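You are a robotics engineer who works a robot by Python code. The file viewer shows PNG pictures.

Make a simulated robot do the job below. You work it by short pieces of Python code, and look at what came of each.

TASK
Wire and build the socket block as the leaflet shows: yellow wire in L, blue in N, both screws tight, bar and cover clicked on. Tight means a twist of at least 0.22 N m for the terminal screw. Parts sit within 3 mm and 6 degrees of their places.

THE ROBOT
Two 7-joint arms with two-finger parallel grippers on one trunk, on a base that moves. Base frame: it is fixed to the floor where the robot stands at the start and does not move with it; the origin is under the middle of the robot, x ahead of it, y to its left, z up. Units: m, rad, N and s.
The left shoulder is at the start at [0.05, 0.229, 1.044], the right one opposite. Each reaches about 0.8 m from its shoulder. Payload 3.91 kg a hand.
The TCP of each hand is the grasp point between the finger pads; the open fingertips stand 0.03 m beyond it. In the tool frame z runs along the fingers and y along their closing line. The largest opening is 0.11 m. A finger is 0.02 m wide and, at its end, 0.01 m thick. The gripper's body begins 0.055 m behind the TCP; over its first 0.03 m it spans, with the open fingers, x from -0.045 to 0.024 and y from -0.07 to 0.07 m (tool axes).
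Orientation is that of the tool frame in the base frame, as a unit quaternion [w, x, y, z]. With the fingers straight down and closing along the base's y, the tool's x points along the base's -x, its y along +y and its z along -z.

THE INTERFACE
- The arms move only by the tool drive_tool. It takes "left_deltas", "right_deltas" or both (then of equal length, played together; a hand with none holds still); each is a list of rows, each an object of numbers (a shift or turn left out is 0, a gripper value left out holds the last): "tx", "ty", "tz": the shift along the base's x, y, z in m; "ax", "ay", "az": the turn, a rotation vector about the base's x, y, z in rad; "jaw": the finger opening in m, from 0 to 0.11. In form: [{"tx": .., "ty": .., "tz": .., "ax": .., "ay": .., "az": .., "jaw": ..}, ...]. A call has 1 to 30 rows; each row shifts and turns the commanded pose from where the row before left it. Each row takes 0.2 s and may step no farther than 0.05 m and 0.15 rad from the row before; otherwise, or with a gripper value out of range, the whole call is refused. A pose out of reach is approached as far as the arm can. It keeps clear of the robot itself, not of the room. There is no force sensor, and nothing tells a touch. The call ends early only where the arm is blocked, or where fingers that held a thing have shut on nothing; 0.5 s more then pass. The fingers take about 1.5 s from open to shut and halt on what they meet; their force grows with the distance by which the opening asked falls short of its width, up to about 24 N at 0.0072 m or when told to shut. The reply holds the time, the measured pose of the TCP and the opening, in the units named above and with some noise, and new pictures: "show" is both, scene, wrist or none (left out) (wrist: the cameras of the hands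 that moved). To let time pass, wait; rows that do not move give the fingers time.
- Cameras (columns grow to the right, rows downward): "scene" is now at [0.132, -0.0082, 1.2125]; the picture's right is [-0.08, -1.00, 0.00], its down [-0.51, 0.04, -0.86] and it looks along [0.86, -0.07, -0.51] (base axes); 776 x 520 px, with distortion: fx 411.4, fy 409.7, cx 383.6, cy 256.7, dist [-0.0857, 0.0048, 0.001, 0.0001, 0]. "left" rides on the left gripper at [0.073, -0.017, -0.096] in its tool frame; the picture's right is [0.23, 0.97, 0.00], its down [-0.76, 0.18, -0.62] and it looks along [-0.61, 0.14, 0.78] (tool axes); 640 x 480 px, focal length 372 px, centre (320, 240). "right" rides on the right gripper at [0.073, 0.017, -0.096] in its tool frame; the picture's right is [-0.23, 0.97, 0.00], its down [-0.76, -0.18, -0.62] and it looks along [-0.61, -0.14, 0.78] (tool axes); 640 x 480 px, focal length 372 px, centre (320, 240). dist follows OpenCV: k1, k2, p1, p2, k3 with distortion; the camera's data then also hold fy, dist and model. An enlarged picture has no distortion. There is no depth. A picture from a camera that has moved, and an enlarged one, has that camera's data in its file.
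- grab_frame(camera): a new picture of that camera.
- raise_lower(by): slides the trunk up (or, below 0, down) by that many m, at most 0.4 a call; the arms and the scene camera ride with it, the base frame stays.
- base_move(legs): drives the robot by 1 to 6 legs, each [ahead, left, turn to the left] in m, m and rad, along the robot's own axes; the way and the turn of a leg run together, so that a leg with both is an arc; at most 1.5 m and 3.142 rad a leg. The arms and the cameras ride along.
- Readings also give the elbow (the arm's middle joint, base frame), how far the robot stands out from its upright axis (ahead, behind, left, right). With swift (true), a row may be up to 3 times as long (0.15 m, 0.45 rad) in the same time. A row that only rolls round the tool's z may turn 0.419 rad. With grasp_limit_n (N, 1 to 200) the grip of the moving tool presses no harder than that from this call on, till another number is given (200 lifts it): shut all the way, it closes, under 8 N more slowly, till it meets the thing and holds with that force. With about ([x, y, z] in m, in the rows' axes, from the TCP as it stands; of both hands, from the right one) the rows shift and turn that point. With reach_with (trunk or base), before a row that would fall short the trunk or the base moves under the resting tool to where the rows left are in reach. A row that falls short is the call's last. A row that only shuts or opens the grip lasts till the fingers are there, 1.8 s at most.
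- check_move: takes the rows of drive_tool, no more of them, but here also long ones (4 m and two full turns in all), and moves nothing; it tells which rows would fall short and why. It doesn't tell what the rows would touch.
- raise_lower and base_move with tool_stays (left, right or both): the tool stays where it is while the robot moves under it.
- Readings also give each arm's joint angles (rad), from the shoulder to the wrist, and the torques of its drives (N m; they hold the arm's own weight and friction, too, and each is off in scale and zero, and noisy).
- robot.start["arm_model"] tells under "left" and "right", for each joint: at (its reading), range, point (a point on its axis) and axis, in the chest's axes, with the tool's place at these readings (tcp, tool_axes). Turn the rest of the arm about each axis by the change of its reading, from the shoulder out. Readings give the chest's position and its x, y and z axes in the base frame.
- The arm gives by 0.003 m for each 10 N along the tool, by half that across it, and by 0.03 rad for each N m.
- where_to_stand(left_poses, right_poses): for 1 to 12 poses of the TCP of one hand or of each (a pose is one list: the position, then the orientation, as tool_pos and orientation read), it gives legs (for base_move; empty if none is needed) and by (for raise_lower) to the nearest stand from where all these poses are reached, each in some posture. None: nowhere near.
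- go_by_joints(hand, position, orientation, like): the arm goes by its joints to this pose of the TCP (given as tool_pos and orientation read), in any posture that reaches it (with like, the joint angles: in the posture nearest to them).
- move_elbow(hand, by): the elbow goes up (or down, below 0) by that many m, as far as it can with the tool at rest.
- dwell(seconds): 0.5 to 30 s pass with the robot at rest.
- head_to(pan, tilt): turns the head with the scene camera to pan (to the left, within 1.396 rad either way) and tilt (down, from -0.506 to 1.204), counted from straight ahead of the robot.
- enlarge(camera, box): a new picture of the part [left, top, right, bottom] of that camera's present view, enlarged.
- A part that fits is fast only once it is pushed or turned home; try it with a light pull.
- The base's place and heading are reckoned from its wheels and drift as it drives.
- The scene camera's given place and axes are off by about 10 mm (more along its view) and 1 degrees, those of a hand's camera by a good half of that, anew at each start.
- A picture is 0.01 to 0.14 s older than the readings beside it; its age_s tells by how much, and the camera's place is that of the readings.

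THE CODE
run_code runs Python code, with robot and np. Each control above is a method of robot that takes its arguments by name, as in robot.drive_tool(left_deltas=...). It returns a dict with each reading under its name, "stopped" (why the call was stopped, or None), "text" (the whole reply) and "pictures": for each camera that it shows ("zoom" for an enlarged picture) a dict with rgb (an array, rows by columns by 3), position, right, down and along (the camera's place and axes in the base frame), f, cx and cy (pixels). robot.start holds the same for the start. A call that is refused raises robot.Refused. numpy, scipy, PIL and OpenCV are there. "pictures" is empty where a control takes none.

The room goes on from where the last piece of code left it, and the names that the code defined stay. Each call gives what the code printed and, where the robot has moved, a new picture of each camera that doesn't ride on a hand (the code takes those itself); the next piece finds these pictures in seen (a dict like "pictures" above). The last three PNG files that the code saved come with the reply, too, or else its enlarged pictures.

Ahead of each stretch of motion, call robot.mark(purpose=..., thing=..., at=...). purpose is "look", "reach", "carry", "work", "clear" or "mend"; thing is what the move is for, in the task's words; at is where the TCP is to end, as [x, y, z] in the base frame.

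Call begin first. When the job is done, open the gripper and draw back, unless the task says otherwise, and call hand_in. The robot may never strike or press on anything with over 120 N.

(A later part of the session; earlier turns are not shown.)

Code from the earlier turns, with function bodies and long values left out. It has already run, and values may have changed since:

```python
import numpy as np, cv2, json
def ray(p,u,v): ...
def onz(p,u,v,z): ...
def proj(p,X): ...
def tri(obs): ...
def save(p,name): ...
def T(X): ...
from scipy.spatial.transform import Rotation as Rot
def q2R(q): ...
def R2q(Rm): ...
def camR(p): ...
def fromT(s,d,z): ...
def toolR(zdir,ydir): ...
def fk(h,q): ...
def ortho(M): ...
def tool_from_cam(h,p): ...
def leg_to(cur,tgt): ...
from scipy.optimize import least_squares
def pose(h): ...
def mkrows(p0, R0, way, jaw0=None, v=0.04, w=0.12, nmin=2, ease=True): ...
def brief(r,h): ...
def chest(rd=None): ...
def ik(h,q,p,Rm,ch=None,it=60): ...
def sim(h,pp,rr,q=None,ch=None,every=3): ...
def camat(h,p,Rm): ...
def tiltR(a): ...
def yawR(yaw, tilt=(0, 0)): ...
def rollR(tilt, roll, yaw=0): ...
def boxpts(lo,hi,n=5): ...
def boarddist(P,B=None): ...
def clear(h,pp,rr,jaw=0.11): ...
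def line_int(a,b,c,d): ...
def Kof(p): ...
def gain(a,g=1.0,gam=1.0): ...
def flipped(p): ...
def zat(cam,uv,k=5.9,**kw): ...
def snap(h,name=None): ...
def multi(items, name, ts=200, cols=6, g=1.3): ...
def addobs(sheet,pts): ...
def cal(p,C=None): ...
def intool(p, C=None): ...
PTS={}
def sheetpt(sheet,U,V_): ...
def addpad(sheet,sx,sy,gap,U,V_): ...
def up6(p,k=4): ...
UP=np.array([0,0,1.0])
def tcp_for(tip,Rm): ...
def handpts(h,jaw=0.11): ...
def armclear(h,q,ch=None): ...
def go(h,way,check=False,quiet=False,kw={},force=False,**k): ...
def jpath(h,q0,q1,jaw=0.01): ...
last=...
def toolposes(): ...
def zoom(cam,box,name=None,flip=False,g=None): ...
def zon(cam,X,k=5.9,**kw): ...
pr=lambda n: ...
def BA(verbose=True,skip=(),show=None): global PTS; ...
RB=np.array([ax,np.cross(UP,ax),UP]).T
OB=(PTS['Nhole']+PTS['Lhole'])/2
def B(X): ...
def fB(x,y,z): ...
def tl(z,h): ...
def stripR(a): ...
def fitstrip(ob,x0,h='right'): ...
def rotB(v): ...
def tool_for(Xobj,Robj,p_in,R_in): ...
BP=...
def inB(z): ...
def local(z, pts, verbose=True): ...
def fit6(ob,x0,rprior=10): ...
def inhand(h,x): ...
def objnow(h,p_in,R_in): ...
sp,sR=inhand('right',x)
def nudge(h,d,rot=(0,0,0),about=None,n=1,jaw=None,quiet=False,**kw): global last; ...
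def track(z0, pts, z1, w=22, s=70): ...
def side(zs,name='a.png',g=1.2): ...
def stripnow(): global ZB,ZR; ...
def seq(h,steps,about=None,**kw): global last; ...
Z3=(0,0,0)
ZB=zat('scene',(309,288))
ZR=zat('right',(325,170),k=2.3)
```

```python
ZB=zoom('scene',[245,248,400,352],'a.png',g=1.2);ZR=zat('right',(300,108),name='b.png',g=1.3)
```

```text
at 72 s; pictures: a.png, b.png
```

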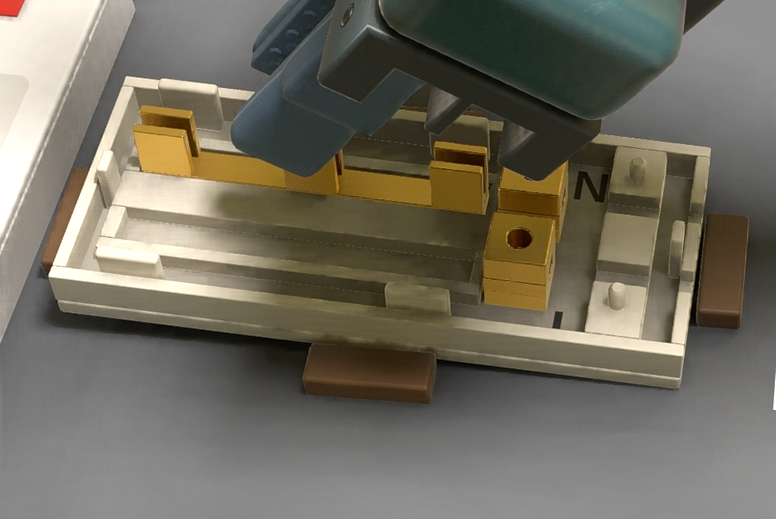

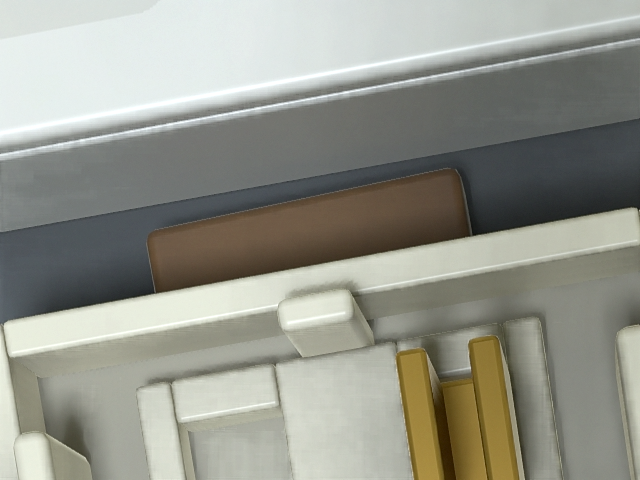

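```python
qs=inB(ZB);qr=inB(ZR)
ob=[(BP[n],qs,uv) for n,uv in dict(b_fl=(125,76),b_nl=(48,276),b_fr=(711,148),b_nr=(684,354),Lhole=(519,237),cL_f=(128,209)).items()]+[(BP[n],qr,uv) for n,uv in dict(cL_n=(178,424),cL_f=(279,406),rib_f=(541,316)).items()]
xb=fit6(ob,[0,0,0,0,0,0]);Rb_=Rot.from_rotvec(np.radians(xb[3:]))
print('left bottom edge',xb[:3]+Rb_.apply([-100.8,0,0]),'right bottom',xb[:3]+Rb_.apply([39.4,0,0]),'clip',xb[:3]+Rb_.apply([-51,9.5,24.3]))
print(objnow('right',sp,sR))
```

```text
pos [-1.25 -0.73  2.09] rot [-0.73  3.1  -1.29] sd [0.1  0.28 0.47 0.42 0.28 0.18] res [-0.4  0.1 -1.6 -1.  -0.9  0.1 -1.2  1.  -1.5 -1.2 -3.3 -2.1  0.5  1.9  2.8  1.7 -2.8 -0.3]
left bottom edge [-101.879    1.564    7.531] right bottom [38.081 -1.634 -0.03 ] clip [-50.636  10.219  28.981]
[-49.563  10.404  46.003   0.269   0.135   0.249]
at 72 s; pictures: none, as the robot has not moved
```

```python
robot.mark(purpose='mend',thing='socket base',at=[float(x) for x in tool_for(fB(-51,9.5,28),RB,sp,sR)[0]])
def jaw(h,w,**kw):
    global last
    last=robot.drive_tool(**{h+'_deltas':[{'jaw':w}]},**kw);print('t',last['t'],'gap',last[h+'_finger_gap'],last['stopped'] or '');return last[h+'_finger_gap']
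seq('right',[((-1,-0.2,-13.5),(0,1.5,-1.2),3,0.015)],about=sp)
jaw('right',0.0)
seq('right',[((1.6,-0.5,0.3),(0,0,1.1),2),((-1.3,0,-5.5),(0,-3.1,0),4)],about=sp)
ZB=zoom('scene',[245,248,400,352],'a.png',g=1.2)
```

```text
t 73.0 gap 0.0154 tau [14.24, -1.36, 6.53, 0.19, 0.18, -0.51, 0.0]  []
t 73.5 gap 0.007 
t 75.0 gap 0.007 tau [12.82, -0.4, 5.83, 0.16, 0.13, -0.65, 0.0]  []
at 75 s; pictures: scene, a.png
```

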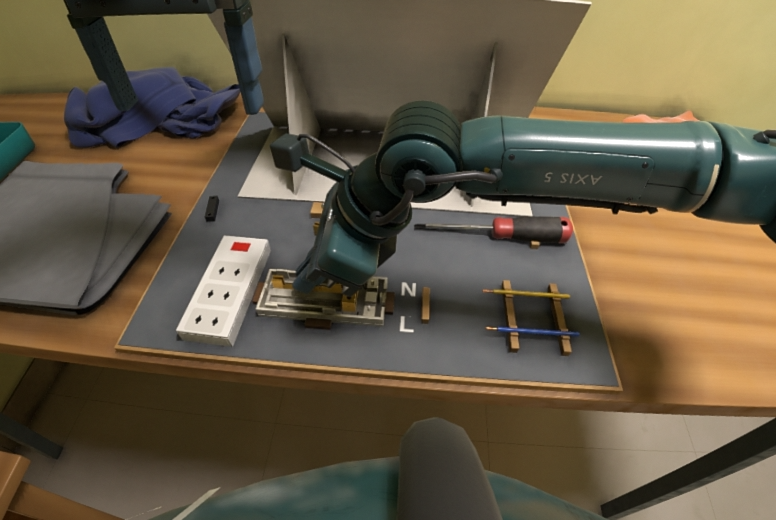

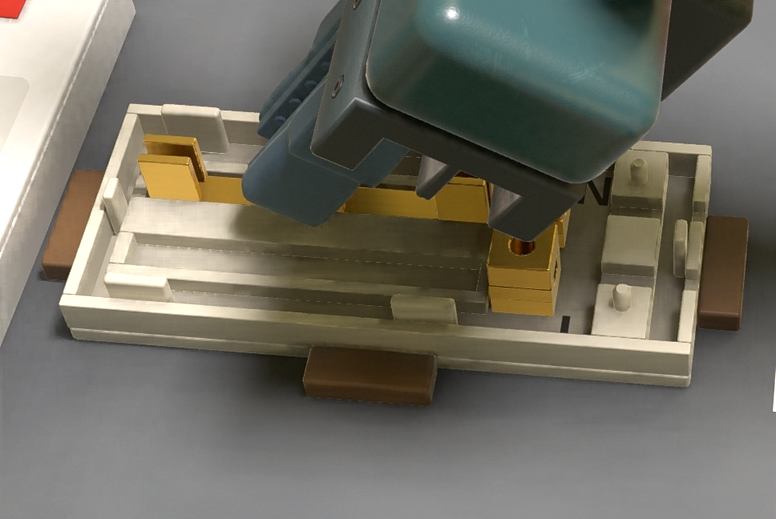

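```python
robot.mark(purpose='clear',thing='brass contact strip',at=[float(x) for x in fB(-35,10,80)])
if jaw('right',0.015)<0.012: last=robot.dwell(seconds=0.5);print(last['right_finger_gap'])
def downR(yaw,tilt=(0,0,0)):
    # fingers down, camera side (tool x) at azimuth yaw in the base-block frame, then turned by tilt (deg)
    c,s=np.cos(np.radians(yaw)),np.sin(np.radians(yaw));x=np.array([c,s,0]);z=np.array([0,0,-1.]);return rotB(tilt)@RB@np.array([x,np.cross(z,x),z]).T
def tipB(x,y,z,Rm): return tcp_for(fB(x,y,z),Rm)
Rg=downR(90-10.5);p0,R0=pose('right')
robot.mark(purpose='reach',thing='second brass contact strip',at=[float(x) for x in tipB(-21.85,97.4,10,Rg)])
way=[(p0+0.025*UP,R0),(tipB(-25,70,48,Rg),rotB((0,8,0))@downR(100),0.024),(tipB(-21.85,97.4,28,Rg),Rg)]
pp,rr=go('right',way,check=True,w=0.14)
if clear('right',pp,rr,0.024)>0.025:
    go('right',way,w=0.14)
    ZR=zon('right',fB(-21.85,97.4,19),k=2.4,flip=False);P1=snap('right');side([ZR,P1])
    print([np.round(proj(cal(ZR),PTS[n]),0) for n in('s2L','s2R')])
```

```text
t 75.6 gap 0.0154 
15 every row is in reach
board clearance 0.032 at 15 max d 0.292
t 79.0 stopped None tcp [0.673 0.182 0.849] gap 0.0241 q [1.658, -0.119, -1.721, 1.084, -1.417, 1.475, 1.353] elbow [0.407 0.056 1.069] tau [14.98, -0.5, 4.64, -1.11, -0.05, -0.06, 0.03] chest 1.0425
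["right joints allow a turn about the tool's z of: [1.571, -4.363]"]
 err mm [ 0.349  0.702 -0.327] rot [-0.001 -0.003 -0.001]
[array([148., 276.]), array([505., 204.])]
at 79 s; pictures: scene, a.png
```

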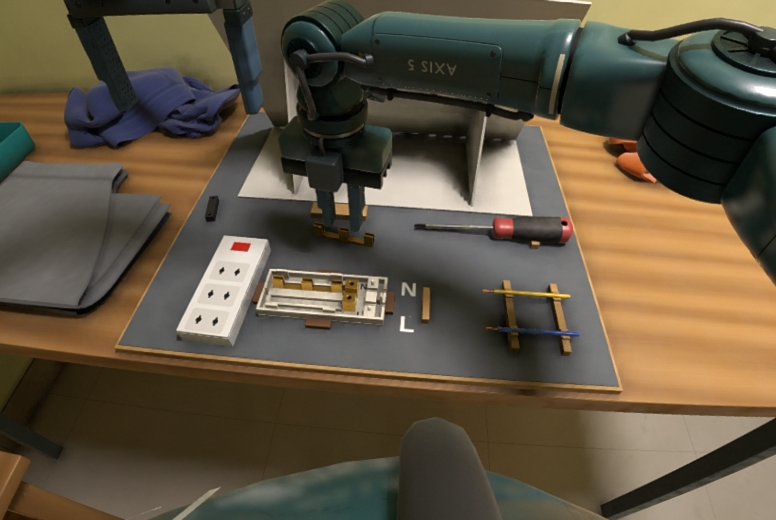

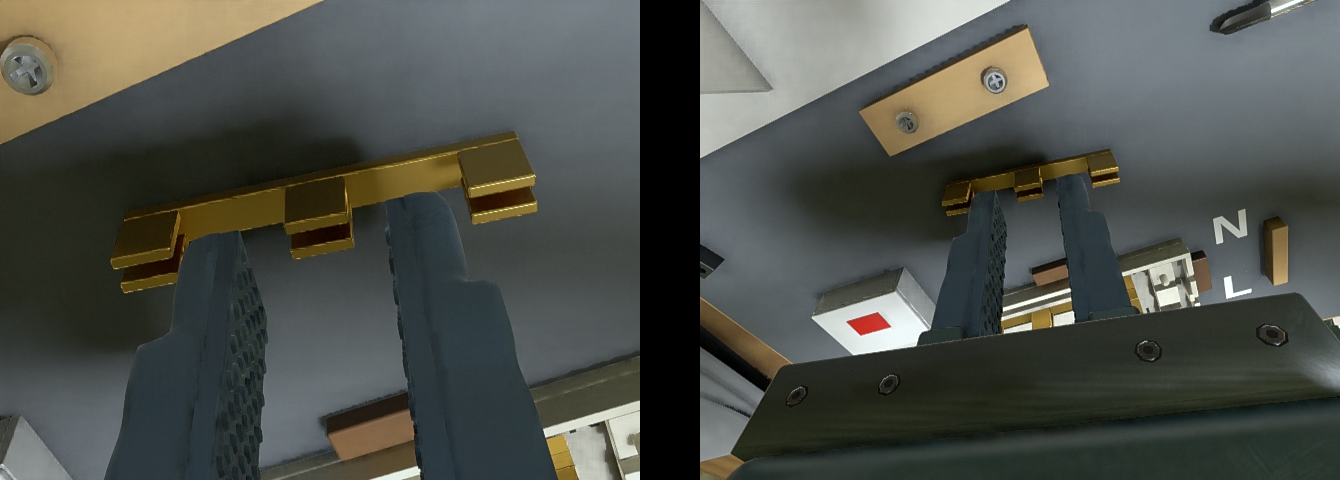

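```python
M1=multi([('scrL','right',(207,122)),('scrR','right',(294,81)),('dtip','right',(512,28)),('s2L','right',(258,206)),('s2R','right',(405,177)),('sw','right',(169,324))],'b.png')
seq('right',[((-0.4,-0.6,-17.5),Z3,3)])
g=jaw('right',0.0)
p1,R1=pose('right')
if 0.009<g<0.014:
    sp=np.array([0,0,0.021]);sR=downR(90).T@RB
    Ro=rotB((0,-1.5,0))@rotB((9,0,0))@RB
    corner=np.array([-40,-4,-18.6])
    top=np.array([-91.0+1.5,-13.5+1.5,14])-RB.T@Ro@corner;print(top)
    robot.mark(purpose='carry',thing='second brass contact strip',at=[float(x) for x in tool_for(fB(-51,-9.5,24.3),RB,sp,sR)[0]])
    way=[(p1+0.028*UP+RB@[0,-0.008,0],R1),tool_for(fB(-48,10,54),rotB((5,-1,0))@RB,sp,sR),tool_for(fB(top[0]-1,top[1],47),Ro,sp,sR),tool_for(fB(*top),Ro,sp,sR)]
    go('right',way,v=0.025)
    ZB=zat('scene',(309,288));ZR=zat('right',(325,215),k=2.4);side([ZB,ZR])
```

```text
t 80.0 gap 0.0241 tau [15.11, 0.34, 4.8, -0.73, 0.02, -0.01, 0.0]  []
t 80.8 gap 0.0113 
[-50.011 -10.959  34.037]
Traceback (most recent call last):
  File "code60", line 13, in <module>
    go('right',way,v=0.025)
    ~~^^^^^^^^^^^^^^^^^^^^^
  File "code32", line 8, in go
    if 'every row is in reach' not in t: raise RuntimeError(t)
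                                         ^^^^^^^^^^^^^^^^^^^^^
RuntimeError: right hand would fall short: row 4, 5, 6, 7 (row 4: the arm would meet the other arm; short by 0.02 m and 0.052 rad; another posture of the arm reaches the last pose; with reach_with the robot looks for a place from which the rows are in reach)
at 81 s; pictures: scene, b.png
```

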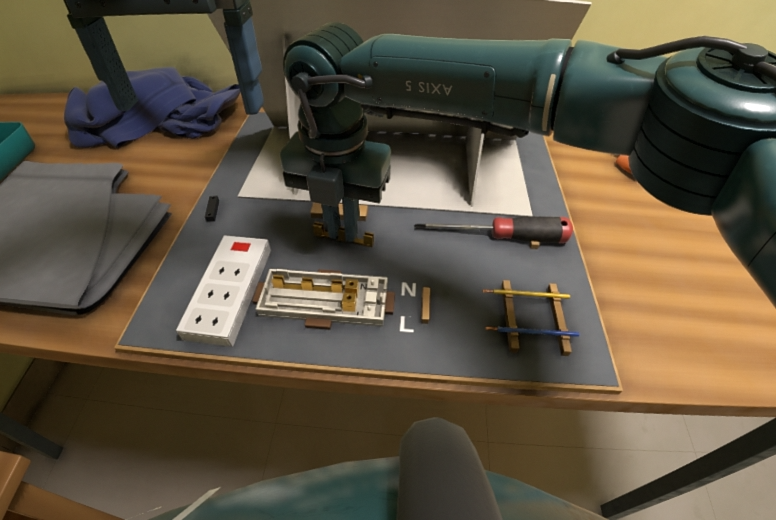

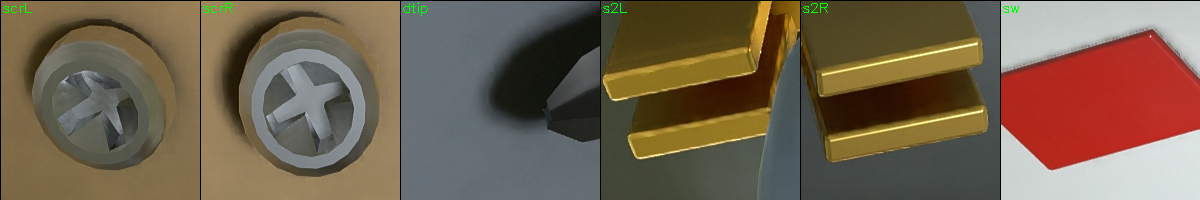

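```python
addobs(M1,[(93,112),(305,110)])
Rl=downR(190,(0,-14,0));pl=fromT(0.85,0.075,0.915)
pp,rr=go('left',[(pl,Rl)],check=True,w=0.14);sim('left',pp,rr,every=20)
robot.mark(purpose='clear',thing='room for the second contact strip',at=[float(x) for x in pl])
go('left',[(pl,Rl)],w=0.14)
robot.mark(purpose='carry',thing='second brass contact strip',at=[float(x) for x in tool_for(fB(-51,-9.5,24.3),RB,sp,sR)[0]])
go('right',way,v=0.025)
ZB=zat('scene',(309,288));ZR=zat('right',(325,215),k=2.4);side([ZB,ZR])
ZL=zon('left',fB(-55,-5,18),k=4,name='b.png')
```

```text
11 every row is in reach
0 [ 1.76  0.78 -1.23  1.74  1.8  -2.01  1.03] 0.0 elb [ 1.012 -0.024  1.092] wr [0.789 0.131 1.223]
11 [ 1.36  1.26 -1.13  2.08  1.79 -1.63 -0.54] 0.0 elb [ 1.096 -0.139  1.027] wr [0.896 0.074 1.099]
t 83.5 stopped None tcp [0.851 0.076 0.917] gap 0.1099 q [1.463, 1.276, -1.253, 2.086, 1.819, -1.588, -0.548] elbow [ 1.101 -0.141  1.037] tau [8.58, 0.14, 5.65, 0.05, 0.11, 0.02, -0.1] chest 1.0425
["left joints allow a turn about the tool's z of: [2.443, -3.491]"]
 err mm [-2.157  0.491  0.691] rot [-0.002 -0.004 -0.001]
t 85.6 stopped None tcp [0.702 0.073 0.847] gap 0.0113 q [1.768, -0.143, -1.777, 1.559, -1.527, 1.386, 1.674] elbow [0.411 0.046 1.1  ] tau [12.37, 1.96, 5.41, -1.63, -0.18, 0.01, -0.06] chest 1.0425
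["right joints allow a turn about the tool's z of: [1.396, -4.538]"]
 err mm [-0.283  0.776  0.139] rot [ 0.003 -0.003  0.001]
at 86 s; pictures: scene, a.png, b.png
```

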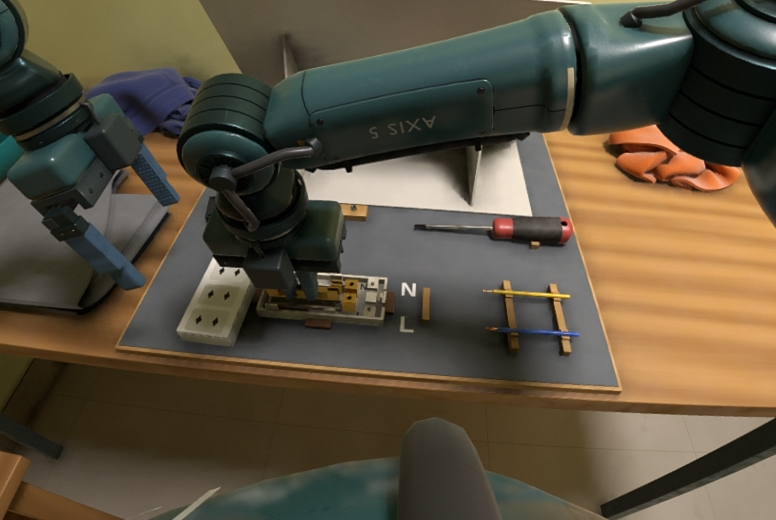

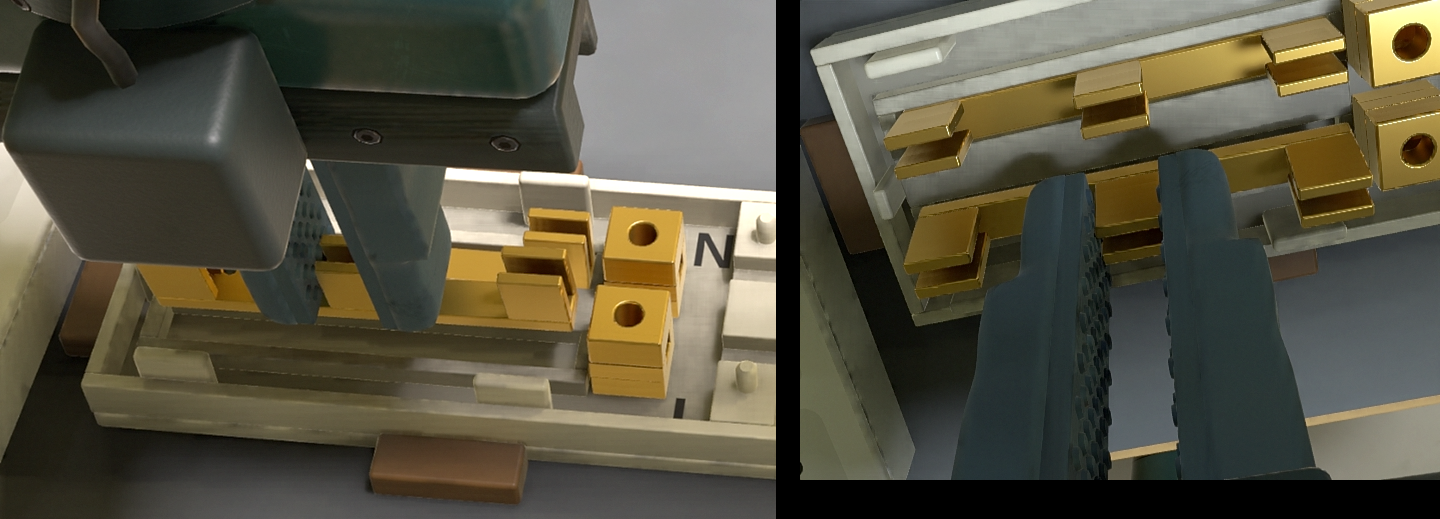

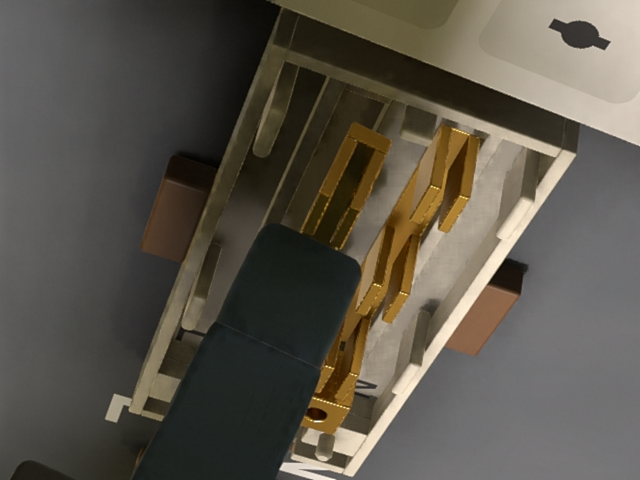

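```python
BP.update(pegN=(23,17.5,19.8),pegL=(23,-17.5,19.8))
def rebase(views):
    global RB,OB
    qs_=[inB(z) for z,_ in views];p0=[q['position'].copy() for q in qs_]
    def res(x):
        r_=[x[3:]/0.7];Rz=Rot.from_rotvec([0,0,np.radians(x[2])])
        for i,(q,(z,pts)) in enumerate(zip(qs_,views)):
            q['position']=p0[i]+x[3+3*i:6+3*i]
            r_+=[(proj(q,Rz.apply(BP[n])+[x[0],x[1],0])-uv)/1.5 for n,uv in pts.items()]
        return np.concatenate(r_)
    s=least_squares(res,np.zeros(3+3*len(views)));print('base moved',np.round(s.x[:3],2))
    OB=fB(s.x[0],s.x[1],0);RB=rotB((0,0,s.x[2]))@RB
    return [local(z,p) for z,p in views]
prR=dict(b_fl=(9,49),Nhole=(611,43),Lhole=(618,149),b_nl=(115,327))
qs,qr,ql=rebase([(ZB,dict(b_nl=(81,384),Nhole=(642,232),Lhole=(628,312),pegL=(747,367),pegN=(765,220))),(ZR,prR),(ZL,dict(b_fl=(576,155),b_nl=(272,56),b_nr=(129,411),b_fr=(353,477),Nhole=(316,414)))])
ob=[((-40,-4,-18.6),qs,(159,305)),((40,-4,-18.6),qs,(572,332)),((28,-4,0),qs,(497,277)),((40,-4,0),qs,(564,281)),((40,4,0),qs,(570,249)),((28,4,0),qs,(504,245)),
((-40,4,0),qr,(103,266)),((-28,4,0),qr,(174,251)),((-28,-4,0),qr,(181,286)),((-40,-4,0),qr,(120,299)),((28,4,0),qr,(498,191)),((40,4,0),qr,(572,175)),((40,-4,0),qr,(574,211)),((28,-4,0),qr,(503,226)),((-40,4,-18.6),qr,(119,208)),((40,4,-18.6),qr,(551,122)),
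((-40,-4,-18.6),ql,(356,123)),((-40,4,-18.6),ql,(393,141))]
x=fit6(ob,[-50,-11,34,9,-1.5,0]);Rx=Rot.from_rotvec(np.radians(x[3:]))
for c in ((-40,-4),(-40,4),(40,-4),(40,4)): print(c,np.round(x[:3]+Rx.apply([*c,-18.6]),2))
sp,sR=inhand('right',x);print(sp*1e3)
```

```text
base moved [ 1.13  0.39 -0.15]
scene shift [ 0.47  0.69 -0.03] res [ 0.8  0.7  0.2  0.2  0.   0.5 -1.4 -0.   0.6 -1.6]
right shift [0.39 0.36 0.23] res [-0.2 -0.5  0.2 -0.4  0.1  1.7 -0.  -1. ]
left shift [-1.15 -1.01  0.09] res [-1.4  3.2  0.2 -5.5  1.3  1.2  0.4 -0.3 -0.3  1.9]
pos [-50.89  -9.81  35.3 ] rot [ 9.06 -1.71  0.23] sd [0.06 0.08 0.11 0.45 0.16 0.11] res [ 3.   1.9  2.5 -1.3 -0.3  4.8 -2.5  4.5 -2.4 -2.2 -0.6 -1.7 -1.  -2.5 -5.9 -0.2  1.6  1.2 -1.6  0.2 -0.5 -3.7  1.  -2.2  1.4  3.2 -0.7  1.8  1.6
 -1.8 -2.  -2.2 -4.2  2.2 -1.6  3.3]
(-40, -4) [-90.3  -10.89  15.11]
(-40, 4) [-90.35  -2.99  16.37]
(40, -4) [-10.34 -10.76  17.51]
(40, 4) [-10.39  -2.86  18.77]
[ 0.995  0.479 20.049]
at 86 s; pictures: none, as the robot has not moved
```

```python
cpt=sp+sR@np.array([-40,-4,-18.6])/1e3
seq('right',[((0.5,-1.0,-4.0),(0,0,-0.2),2),((0,0,-2.4),Z3,2),((-2.3,-2.7,0),Z3,3)],about=cpt)
ZR0=ZR;pr0=prR
def stripnow():
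    global ZR,ZB
    ZB=zat('scene',(309,288));ZR=zat('right',(325,215),k=2.4)
    tr=track(ZR0,pr0,ZR,w=14,s=30);q=local(ZR,tr,False) if tr else inB(ZR);sh=q['position']-inB(ZR)['position']
    o=objnow('right',cpt,sR);o[:3]+=sh-np.array([0.39,0.36,0.23]);print('corner',np.round(o,2),list(tr));return o
stripnow();ZL=zon('left',fB(-80,-5,14));side([ZB,ZL],g=1.6)
```

```text
t 87.0 gap 0.0113 tau [12.07, 1.17, 4.92, -0.95, 0.02, -0.13, 0.0]  []
corner [-91.03 -12.24   8.78   9.08  -1.62   0.2 ] ['b_fl', 'Nhole', 'b_nl']
at 87 s; pictures: scene, a.png
```

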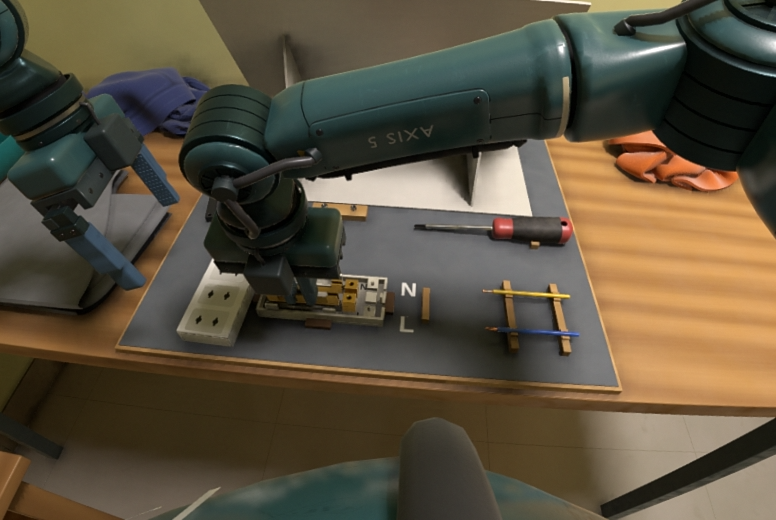

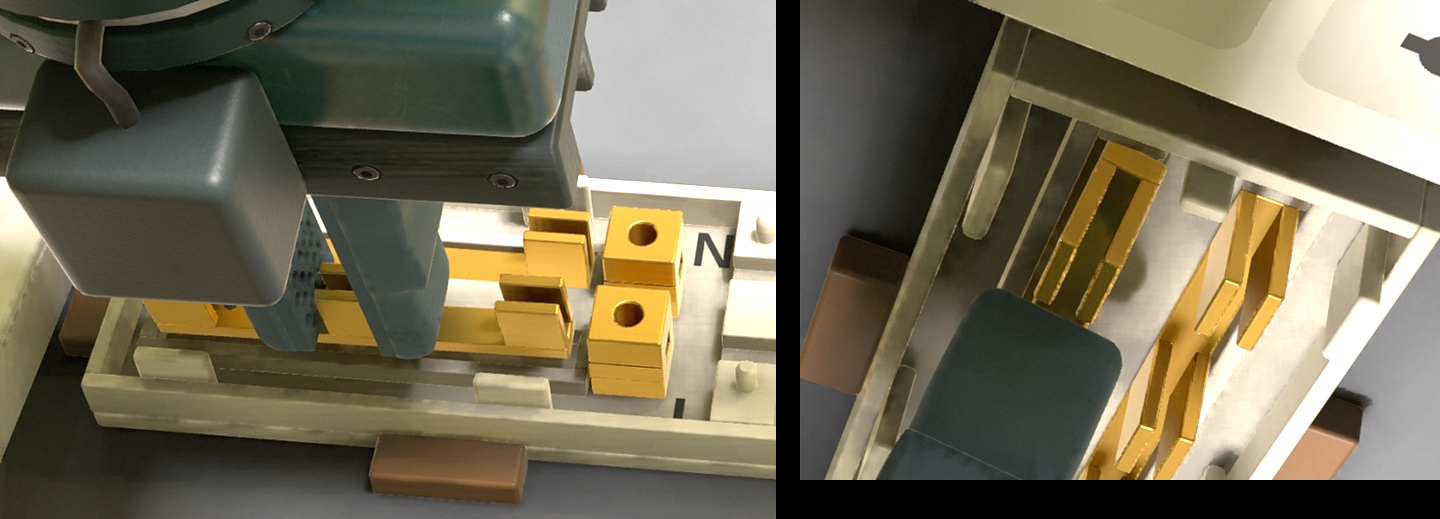

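```python
seq('right',[((-0.7,-1.9,0.1),Z3,2),((0,0,-0.3),(-1,1.7,0),2),((0,0,-0.8),(-8,0,0),5),((0.4,0.5,-1.5),Z3,2)],about=cpt)
stripnow();ZL=zon('left',fB(-80,-5,14));side([ZB,ZL],g=1.4)
```

```text
t 89.5 gap 0.0113 tau [12.14, -0.34, 5.45, -0.57, 0.76, 0.16, -0.02]  []
corner [-91.55 -14.2    5.8    0.29   0.35  -0.12] ['b_nl']
at 90 s; pictures: scene, a.png
```

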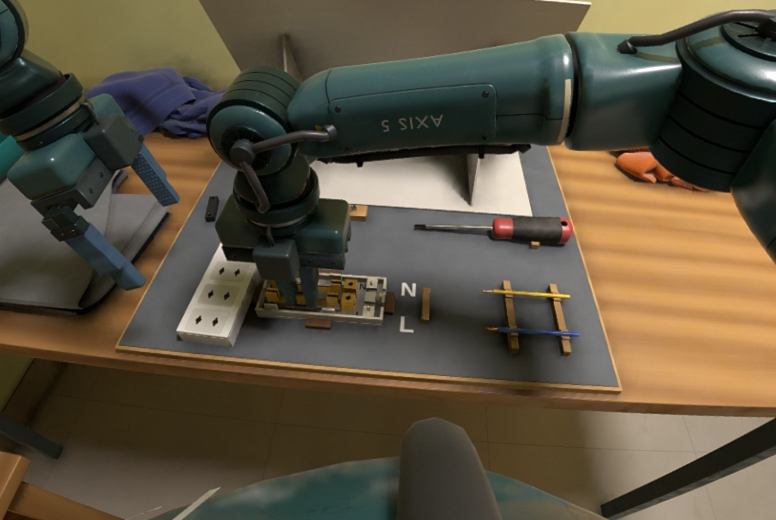

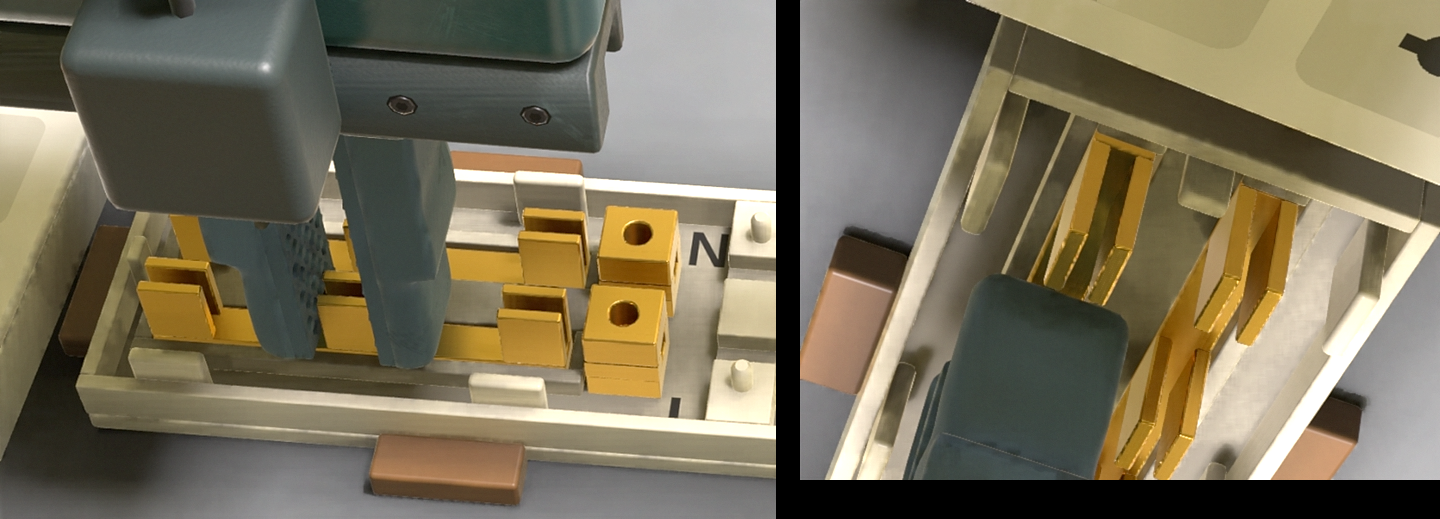

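```python
robot.mark(purpose='work',thing='second brass contact strip',at=[float(x) for x in pose('right')[0]])
seq('right',[((0.2,1.0,-3.5),Z3,3),(Z3,Z3,1)],about=cpt);Za=zat('scene',(309,295))
seq('right',[((0,0,5.0),Z3,3)],about=cpt);Zb=zat('scene',(309,295))
def shift(z0,z1,uv,w=18,s=25):
    g0=cv2.cvtColor(z0['rgb'],cv2.COLOR_RGB2GRAY).astype(np.float32);g1=cv2.cvtColor(z1['rgb'],cv2.COLOR_RGB2GRAY).astype(np.float32)
    t=cv2.getRectSubPix(g0,(2*w+1,2*w+1),tuple(map(float,uv)));I=cv2.getRectSubPix(g1,(2*(w+s)+1,2*(w+s)+1),tuple(map(float,uv)))
    m=cv2.resize(cv2.matchTemplate(I,t,cv2.TM_CCOEFF_NORMED),None,fx=5,fy=5,interpolation=cv2.INTER_CUBIC);_,sc,_,l=cv2.minMaxLoc(m);return np.round((np.array(l)-2)/5-s,1),round(sc,2)
for n,uv in dict(chock=(380,440),b_nl=(85,345),Lhole=(622,272),clipL=(170,240),clipR=(535,270),clipN=(552,192)).items(): print(n,shift(Za,Zb,uv))
```

```text
t 90.4 gap 0.0113 tau [11.59, -0.4, 3.88, -0.81, 0.29, -0.01, 0.01]  []
t 91.3 gap 0.0113 tau [13.63, 0.8, 5.95, -0.71, 0.13, 0.03, -0.04]  []
chock (array([-0.2,  0. ]), 1.0)
b_nl (array([0.4, 0. ]), 1.0)
Lhole (array([ 0.8, -0.2]), 0.99)
clipL (array([ 1.4, -7.8]), 0.99)
clipR (array([ 6.4, -7.6]), 1.0)
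clipN (array([-1.2, -0.4]), 1.0)
at 91 s; pictures: scene, 501_zoom.png, 506_zoom.png
```

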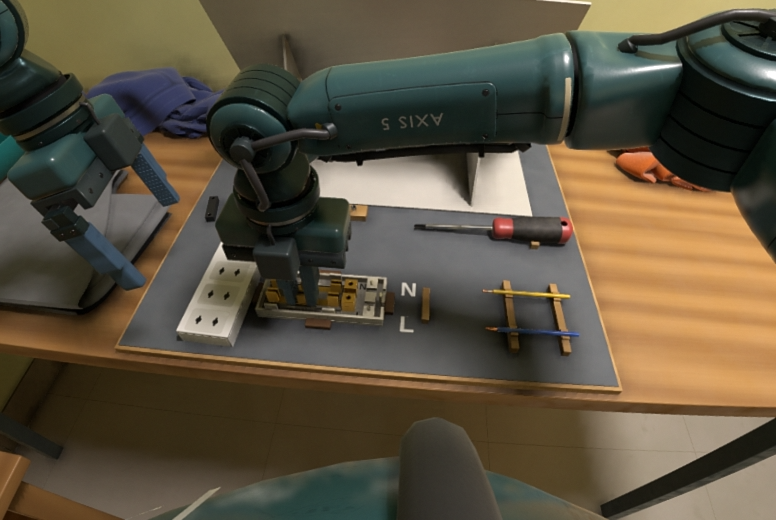

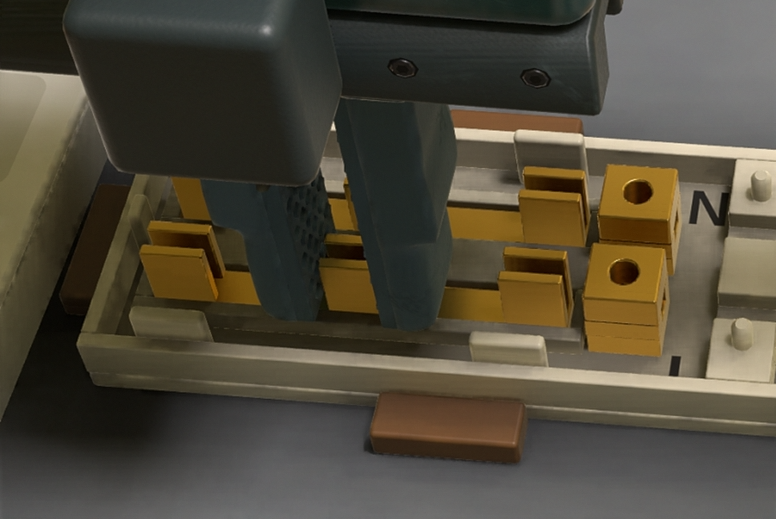

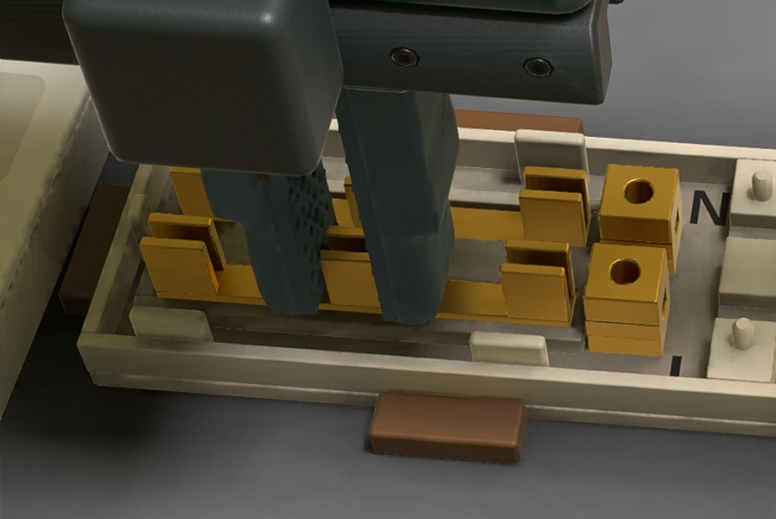

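```python
seq('right',[((-0.2,0,-9.0),Z3,4),(Z3,Z3,2)],about=cpt);Za=zat('scene',(309,295))
seq('right',[((0,0,8.3),Z3,3)],about=cpt);Zb=zat('scene',(309,295))
for n,uv in dict(chock=(380,440),b_nl=(85,345),Lhole=(622,272),clipL=(170,240),clipR=(535,270),clipN=(552,192),finger=(410,320)).items(): print(n,shift(Za,Zb,uv))
save(np.vstack([Za['rgb'][150:400],Zb['rgb'][150:400]]),'a.png')
```

```text
t 92.6 gap 0.0113 tau [9.2, -0.18, 2.01, -0.31, -0.04, -0.35, -0.01]  []
t 93.6 gap 0.0113 tau [13.68, 0.94, 5.56, -1.2, 0.01, 0.02, -0.04]  []
chock (array([0.4, 0.2]), 1.0)
b_nl (array([-0.2, -0.4]), 1.0)
Lhole (array([ 0.8, -0.4]), 0.99)
clipL (array([ -3.8, -13.2]), 0.99)
clipR (array([ -5.4, -13.4]), 1.0)
clipN (array([ 3.6, -0.4]), 1.0)
finger (array([ 0.2, 25.4]), 0.68)
at 94 s; pictures: scene, a.png
```

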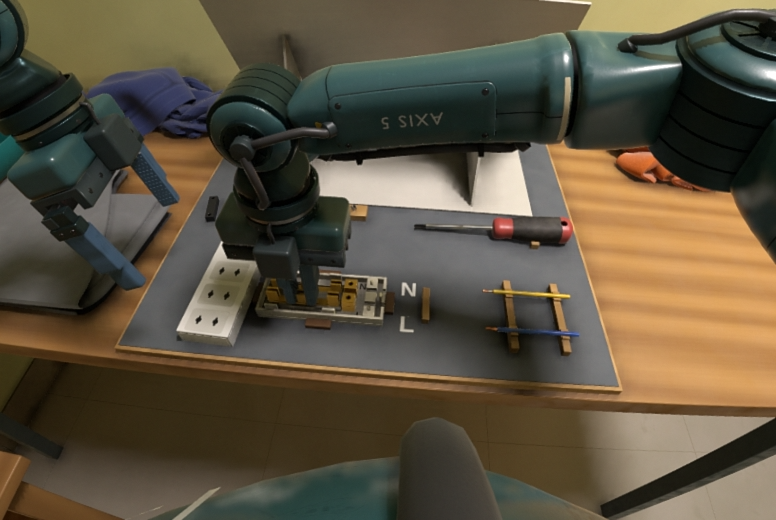

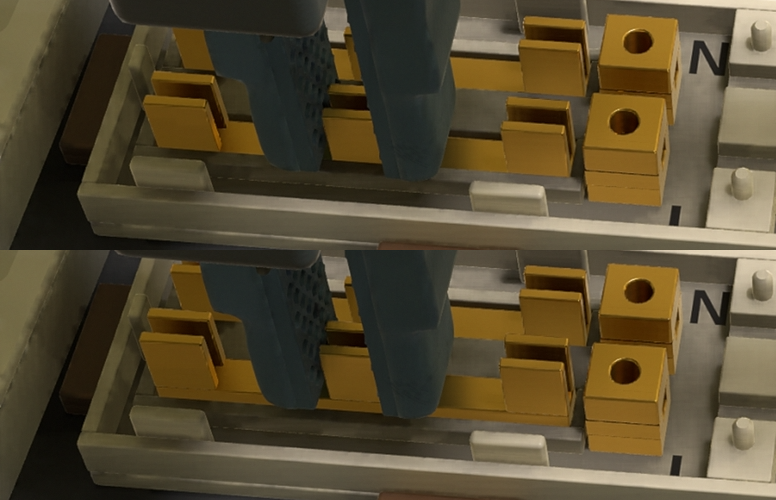

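```python
seq('right',[((0.5,0,-0.2),Z3,1),((0,0,-4.3),Z3,3)],about=cpt);Zb=zat('scene',(309,295))
for n,uv in dict(b_nl=(85,345),clipL=(170,240),clipR=(535,270)).items(): print(n,shift(Za,Zb,uv))
save(Zb['rgb'][150:400],'a.png')
```

```text
t 94.6 gap 0.0113 tau [11.83, -0.02, 4.87, -1.19, -0.01, -0.11, -0.05]  []
b_nl (array([ 0.2, -0.6]), 1.0)
clipL (array([ 0.8, -4.2]), 0.99)
clipR (array([ 5.8, -3.6]), 1.0)
at 95 s; pictures: scene, a.png
```

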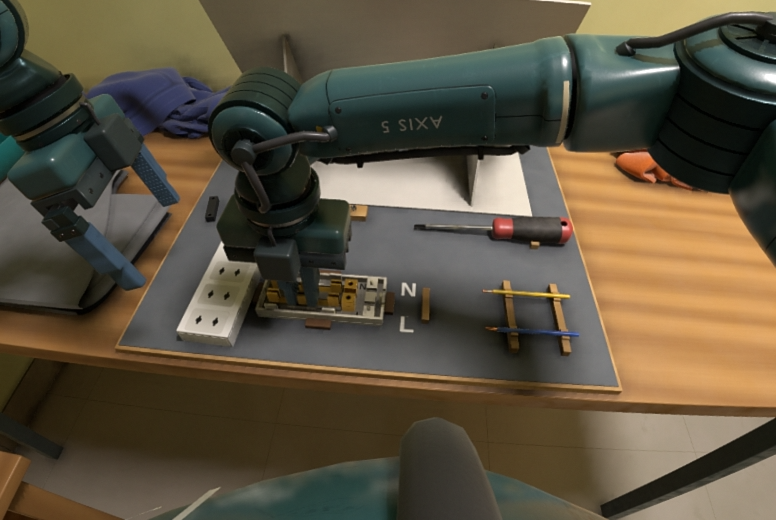

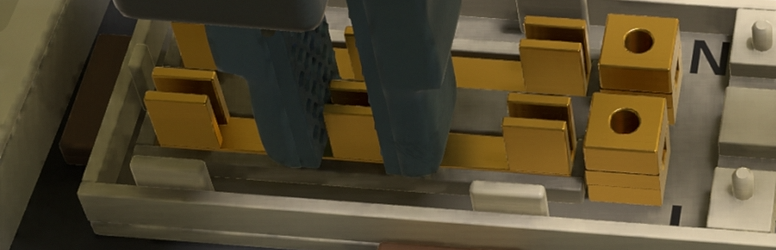

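```python
robot.mark(purpose='clear',thing='second brass contact strip',at=[float(x) for x in fB(-51,-9.5,75)])
if jaw('right',0.019)<0.016: last=robot.dwell(seconds=0.5);print(last['right_finger_gap'])
bt,be,yt=B(PTS['btip']),B(PTS['bend']),B(PTS['ytip']);print(bt,be,yt)
wy=np.degrees(np.arctan2(be[1]-bt[1],be[0]-bt[0]));gp=bt+(be-bt)*0.57
Rg=downR(180+wy);p0,R0=pose('right')
robot.mark(purpose='reach',thing='blue wire',at=[float(x) for x in tipB(gp[0],gp[1],9,Rg)])
way=[(p0+0.028*UP,R0),(tipB(60,-18,62,Rg),downR(130)),(tipB(gp[0]-10,gp[1],42,Rg),Rg),(tipB(gp[0],gp[1],24,Rg),Rg)]
go('right',way,w=0.14)
ZB=zoom('scene',[250,240,440,367],'a.png',g=1.2);P1=snap('right','b.png')
M1=multi([('btip','right',proj(cal(P1),PTS['btip'])),('ytip','right',proj(cal(P1),PTS['ytip']))],'c.png')
```

```text
t 95.2 gap 0.0194 
[148.128 -29.795  12.525] [248.026 -29.615  12.83 ] [147.969  20.158  12.747]
t 98.5 stopped None tcp [0.442 0.06  0.845] gap 0.0194 q [1.677, 0.752, -1.717, 2.15, -1.543, 1.466, -0.201] elbow [ 0.153 -0.013  1.066] tau [11.96, -0.4, 5.14, -0.05, 0.11, -0.08, 0.05] chest 1.0435
["right joints allow a turn about the tool's z of: [3.142, -2.793]"]
 err mm [ 3.961  0.051 -0.187] rot [-0.003  0.002  0.004]
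at 98 s; pictures: scene, a.png, b.png, c.png
```

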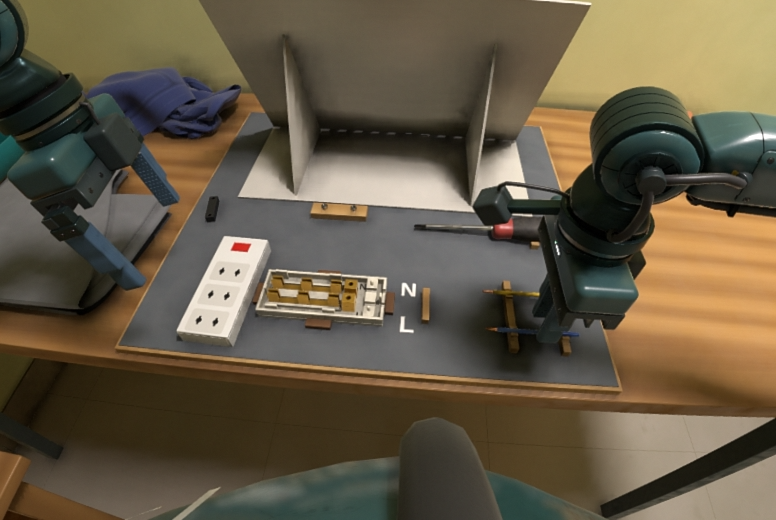

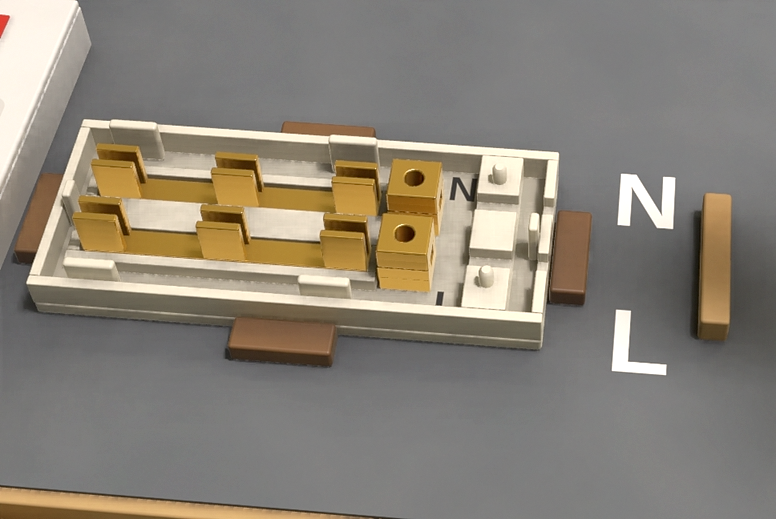

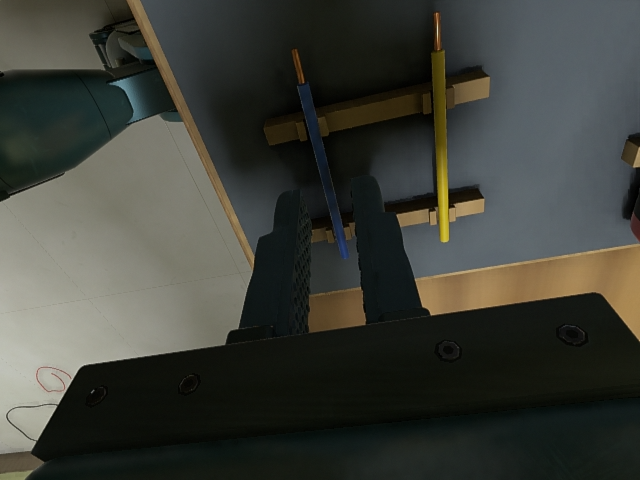

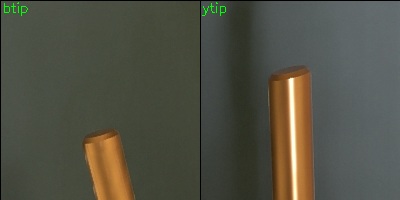

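```python
def onB(q,uv,z):
    o,d=ray(q,*uv);return o+d*(z-o[2])/d[2]
qs=inB(ZB);print('support',onB(qs,(703,193),10.3),onB(qs,(728,323),10.3),'chock',onB(qs,(591,211),7.5))
z,U,V_=sheetpt(M1,101,135);wt=onB(inB(z),(U,V_),12.6);we=onB(inB(P1),(346,259),12.6)
print(wt,we,'rest',onB(inB(P1),(322,228),10.3),onB(inB(P1),(345,129),10.3))
FT=np.array([0,0,0.03])
p0,R0=pose('right');ft=B(p0+R0@FT);gp=wt+(we-wt)/np.linalg.norm(we-wt)*57;print(ft,gp)
d=np.array([gp[0],gp[1],9.3])-ft
seq('right',[(d*[1,1,0.3],Z3,1,0.014),(d*[0,0,0.7],Z3,2)])
g=jaw('right',0.0)
ZR=zat('right',(310,120),k=2.2);ZS=zon('scene',fB(200,-30,13),k=5);side([ZS,ZR],g=1.5)
```

```text
support [79.792 20.052 10.3  ] [ 87.623 -22.985  10.3  ] chock [48.248 12.795  7.5  ]
[149.928 -30.237  12.6  ] [251.177 -30.221  12.6  ] rest [230.682 -38.36   10.3  ] [183.697 -18.046  10.3  ]
[208.977 -29.773  23.814] [206.928 -30.228  12.6  ]
t 99.5 gap 0.014 tau [11.54, -0.1, 4.94, -0.14, 0.06, 0.0, -0.04]  []
t 100.1 gap 0.0031
at 100 s; pictures: scene, a.png
```

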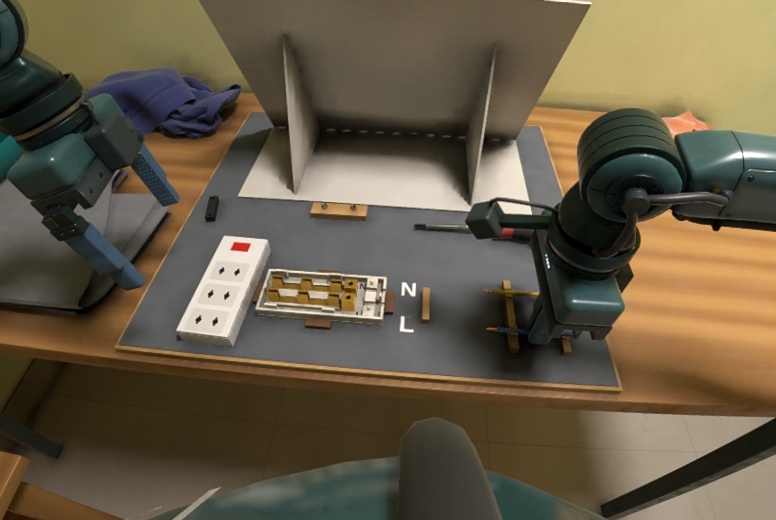

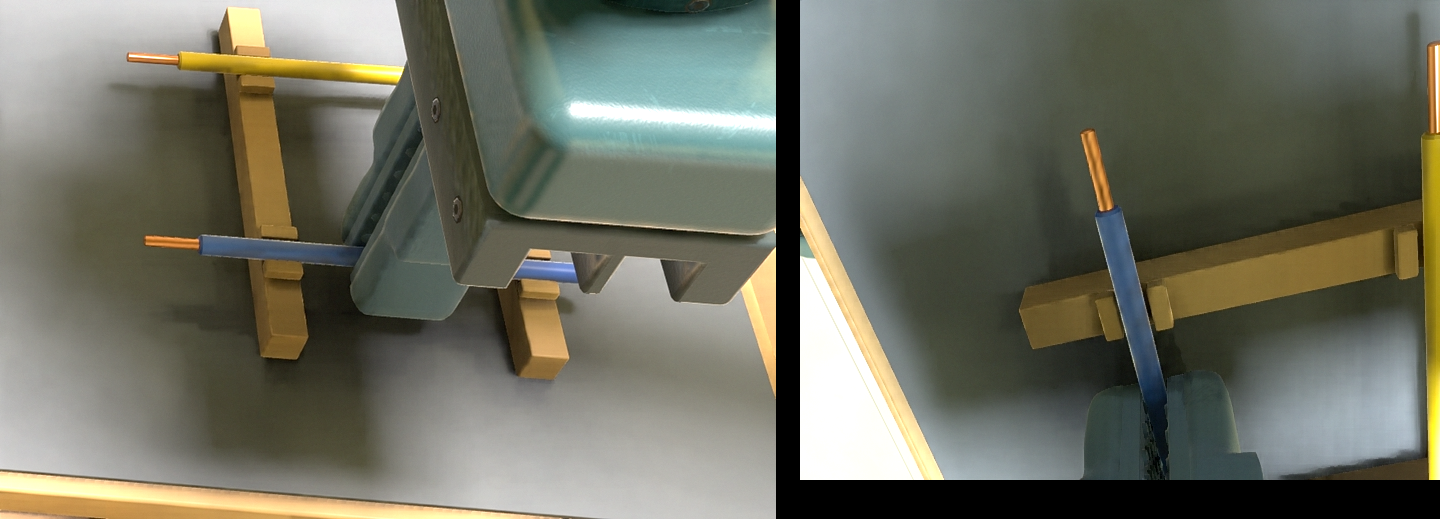

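```python
q=intool(ZR);o,d=ray(q,288,130);wp=o+d*(0.0267-o[2])/d[2];print(wp*1e3)
wR=downR(180).T@RB
robot.mark(purpose='carry',thing='blue wire',at=[float(x) for x in tool_for(fB(-4,9.5,12.6),RB,wp,wR)[0]])
p0,R0=pose('right')
way=[(p0+0.014*UP,R0),tool_for(fB(80,-8,40),RB,wp,wR),tool_for(fB(16,9.5,29),RB,wp,wR),tool_for(fB(11.5,9.5,19),RB,wp,wR)]
go('right',way,v=0.03)
print(objnow('right',wp,wR))
ZB=zat('scene',(385,296));ZR=zat('right',(305,75),k=3.2);side([ZB,ZR],g=1.3)
```

```text
[55.324  0.195 26.7  ]
t 101.9 stopped None tcp [0.586 0.096 0.838] gap 0.0031 q [1.642, 0.25, -1.695, 1.754, -1.524, 1.456, -0.08] elbow [0.293 0.052 1.064] tau [13.67, 0.21, 5.82, -0.3, 0.01, -0.02, 0.05] chest 1.0425
["right joints allow a turn about the tool's z of: [3.142, -2.793]"]
 err mm [-5.167 -1.735  1.265] rot [ 0.002 -0.001 -0.005]
[ 6.348  8.168 20.194  0.097 -0.074 -0.305]
at 102 s; pictures: scene, a.png
```

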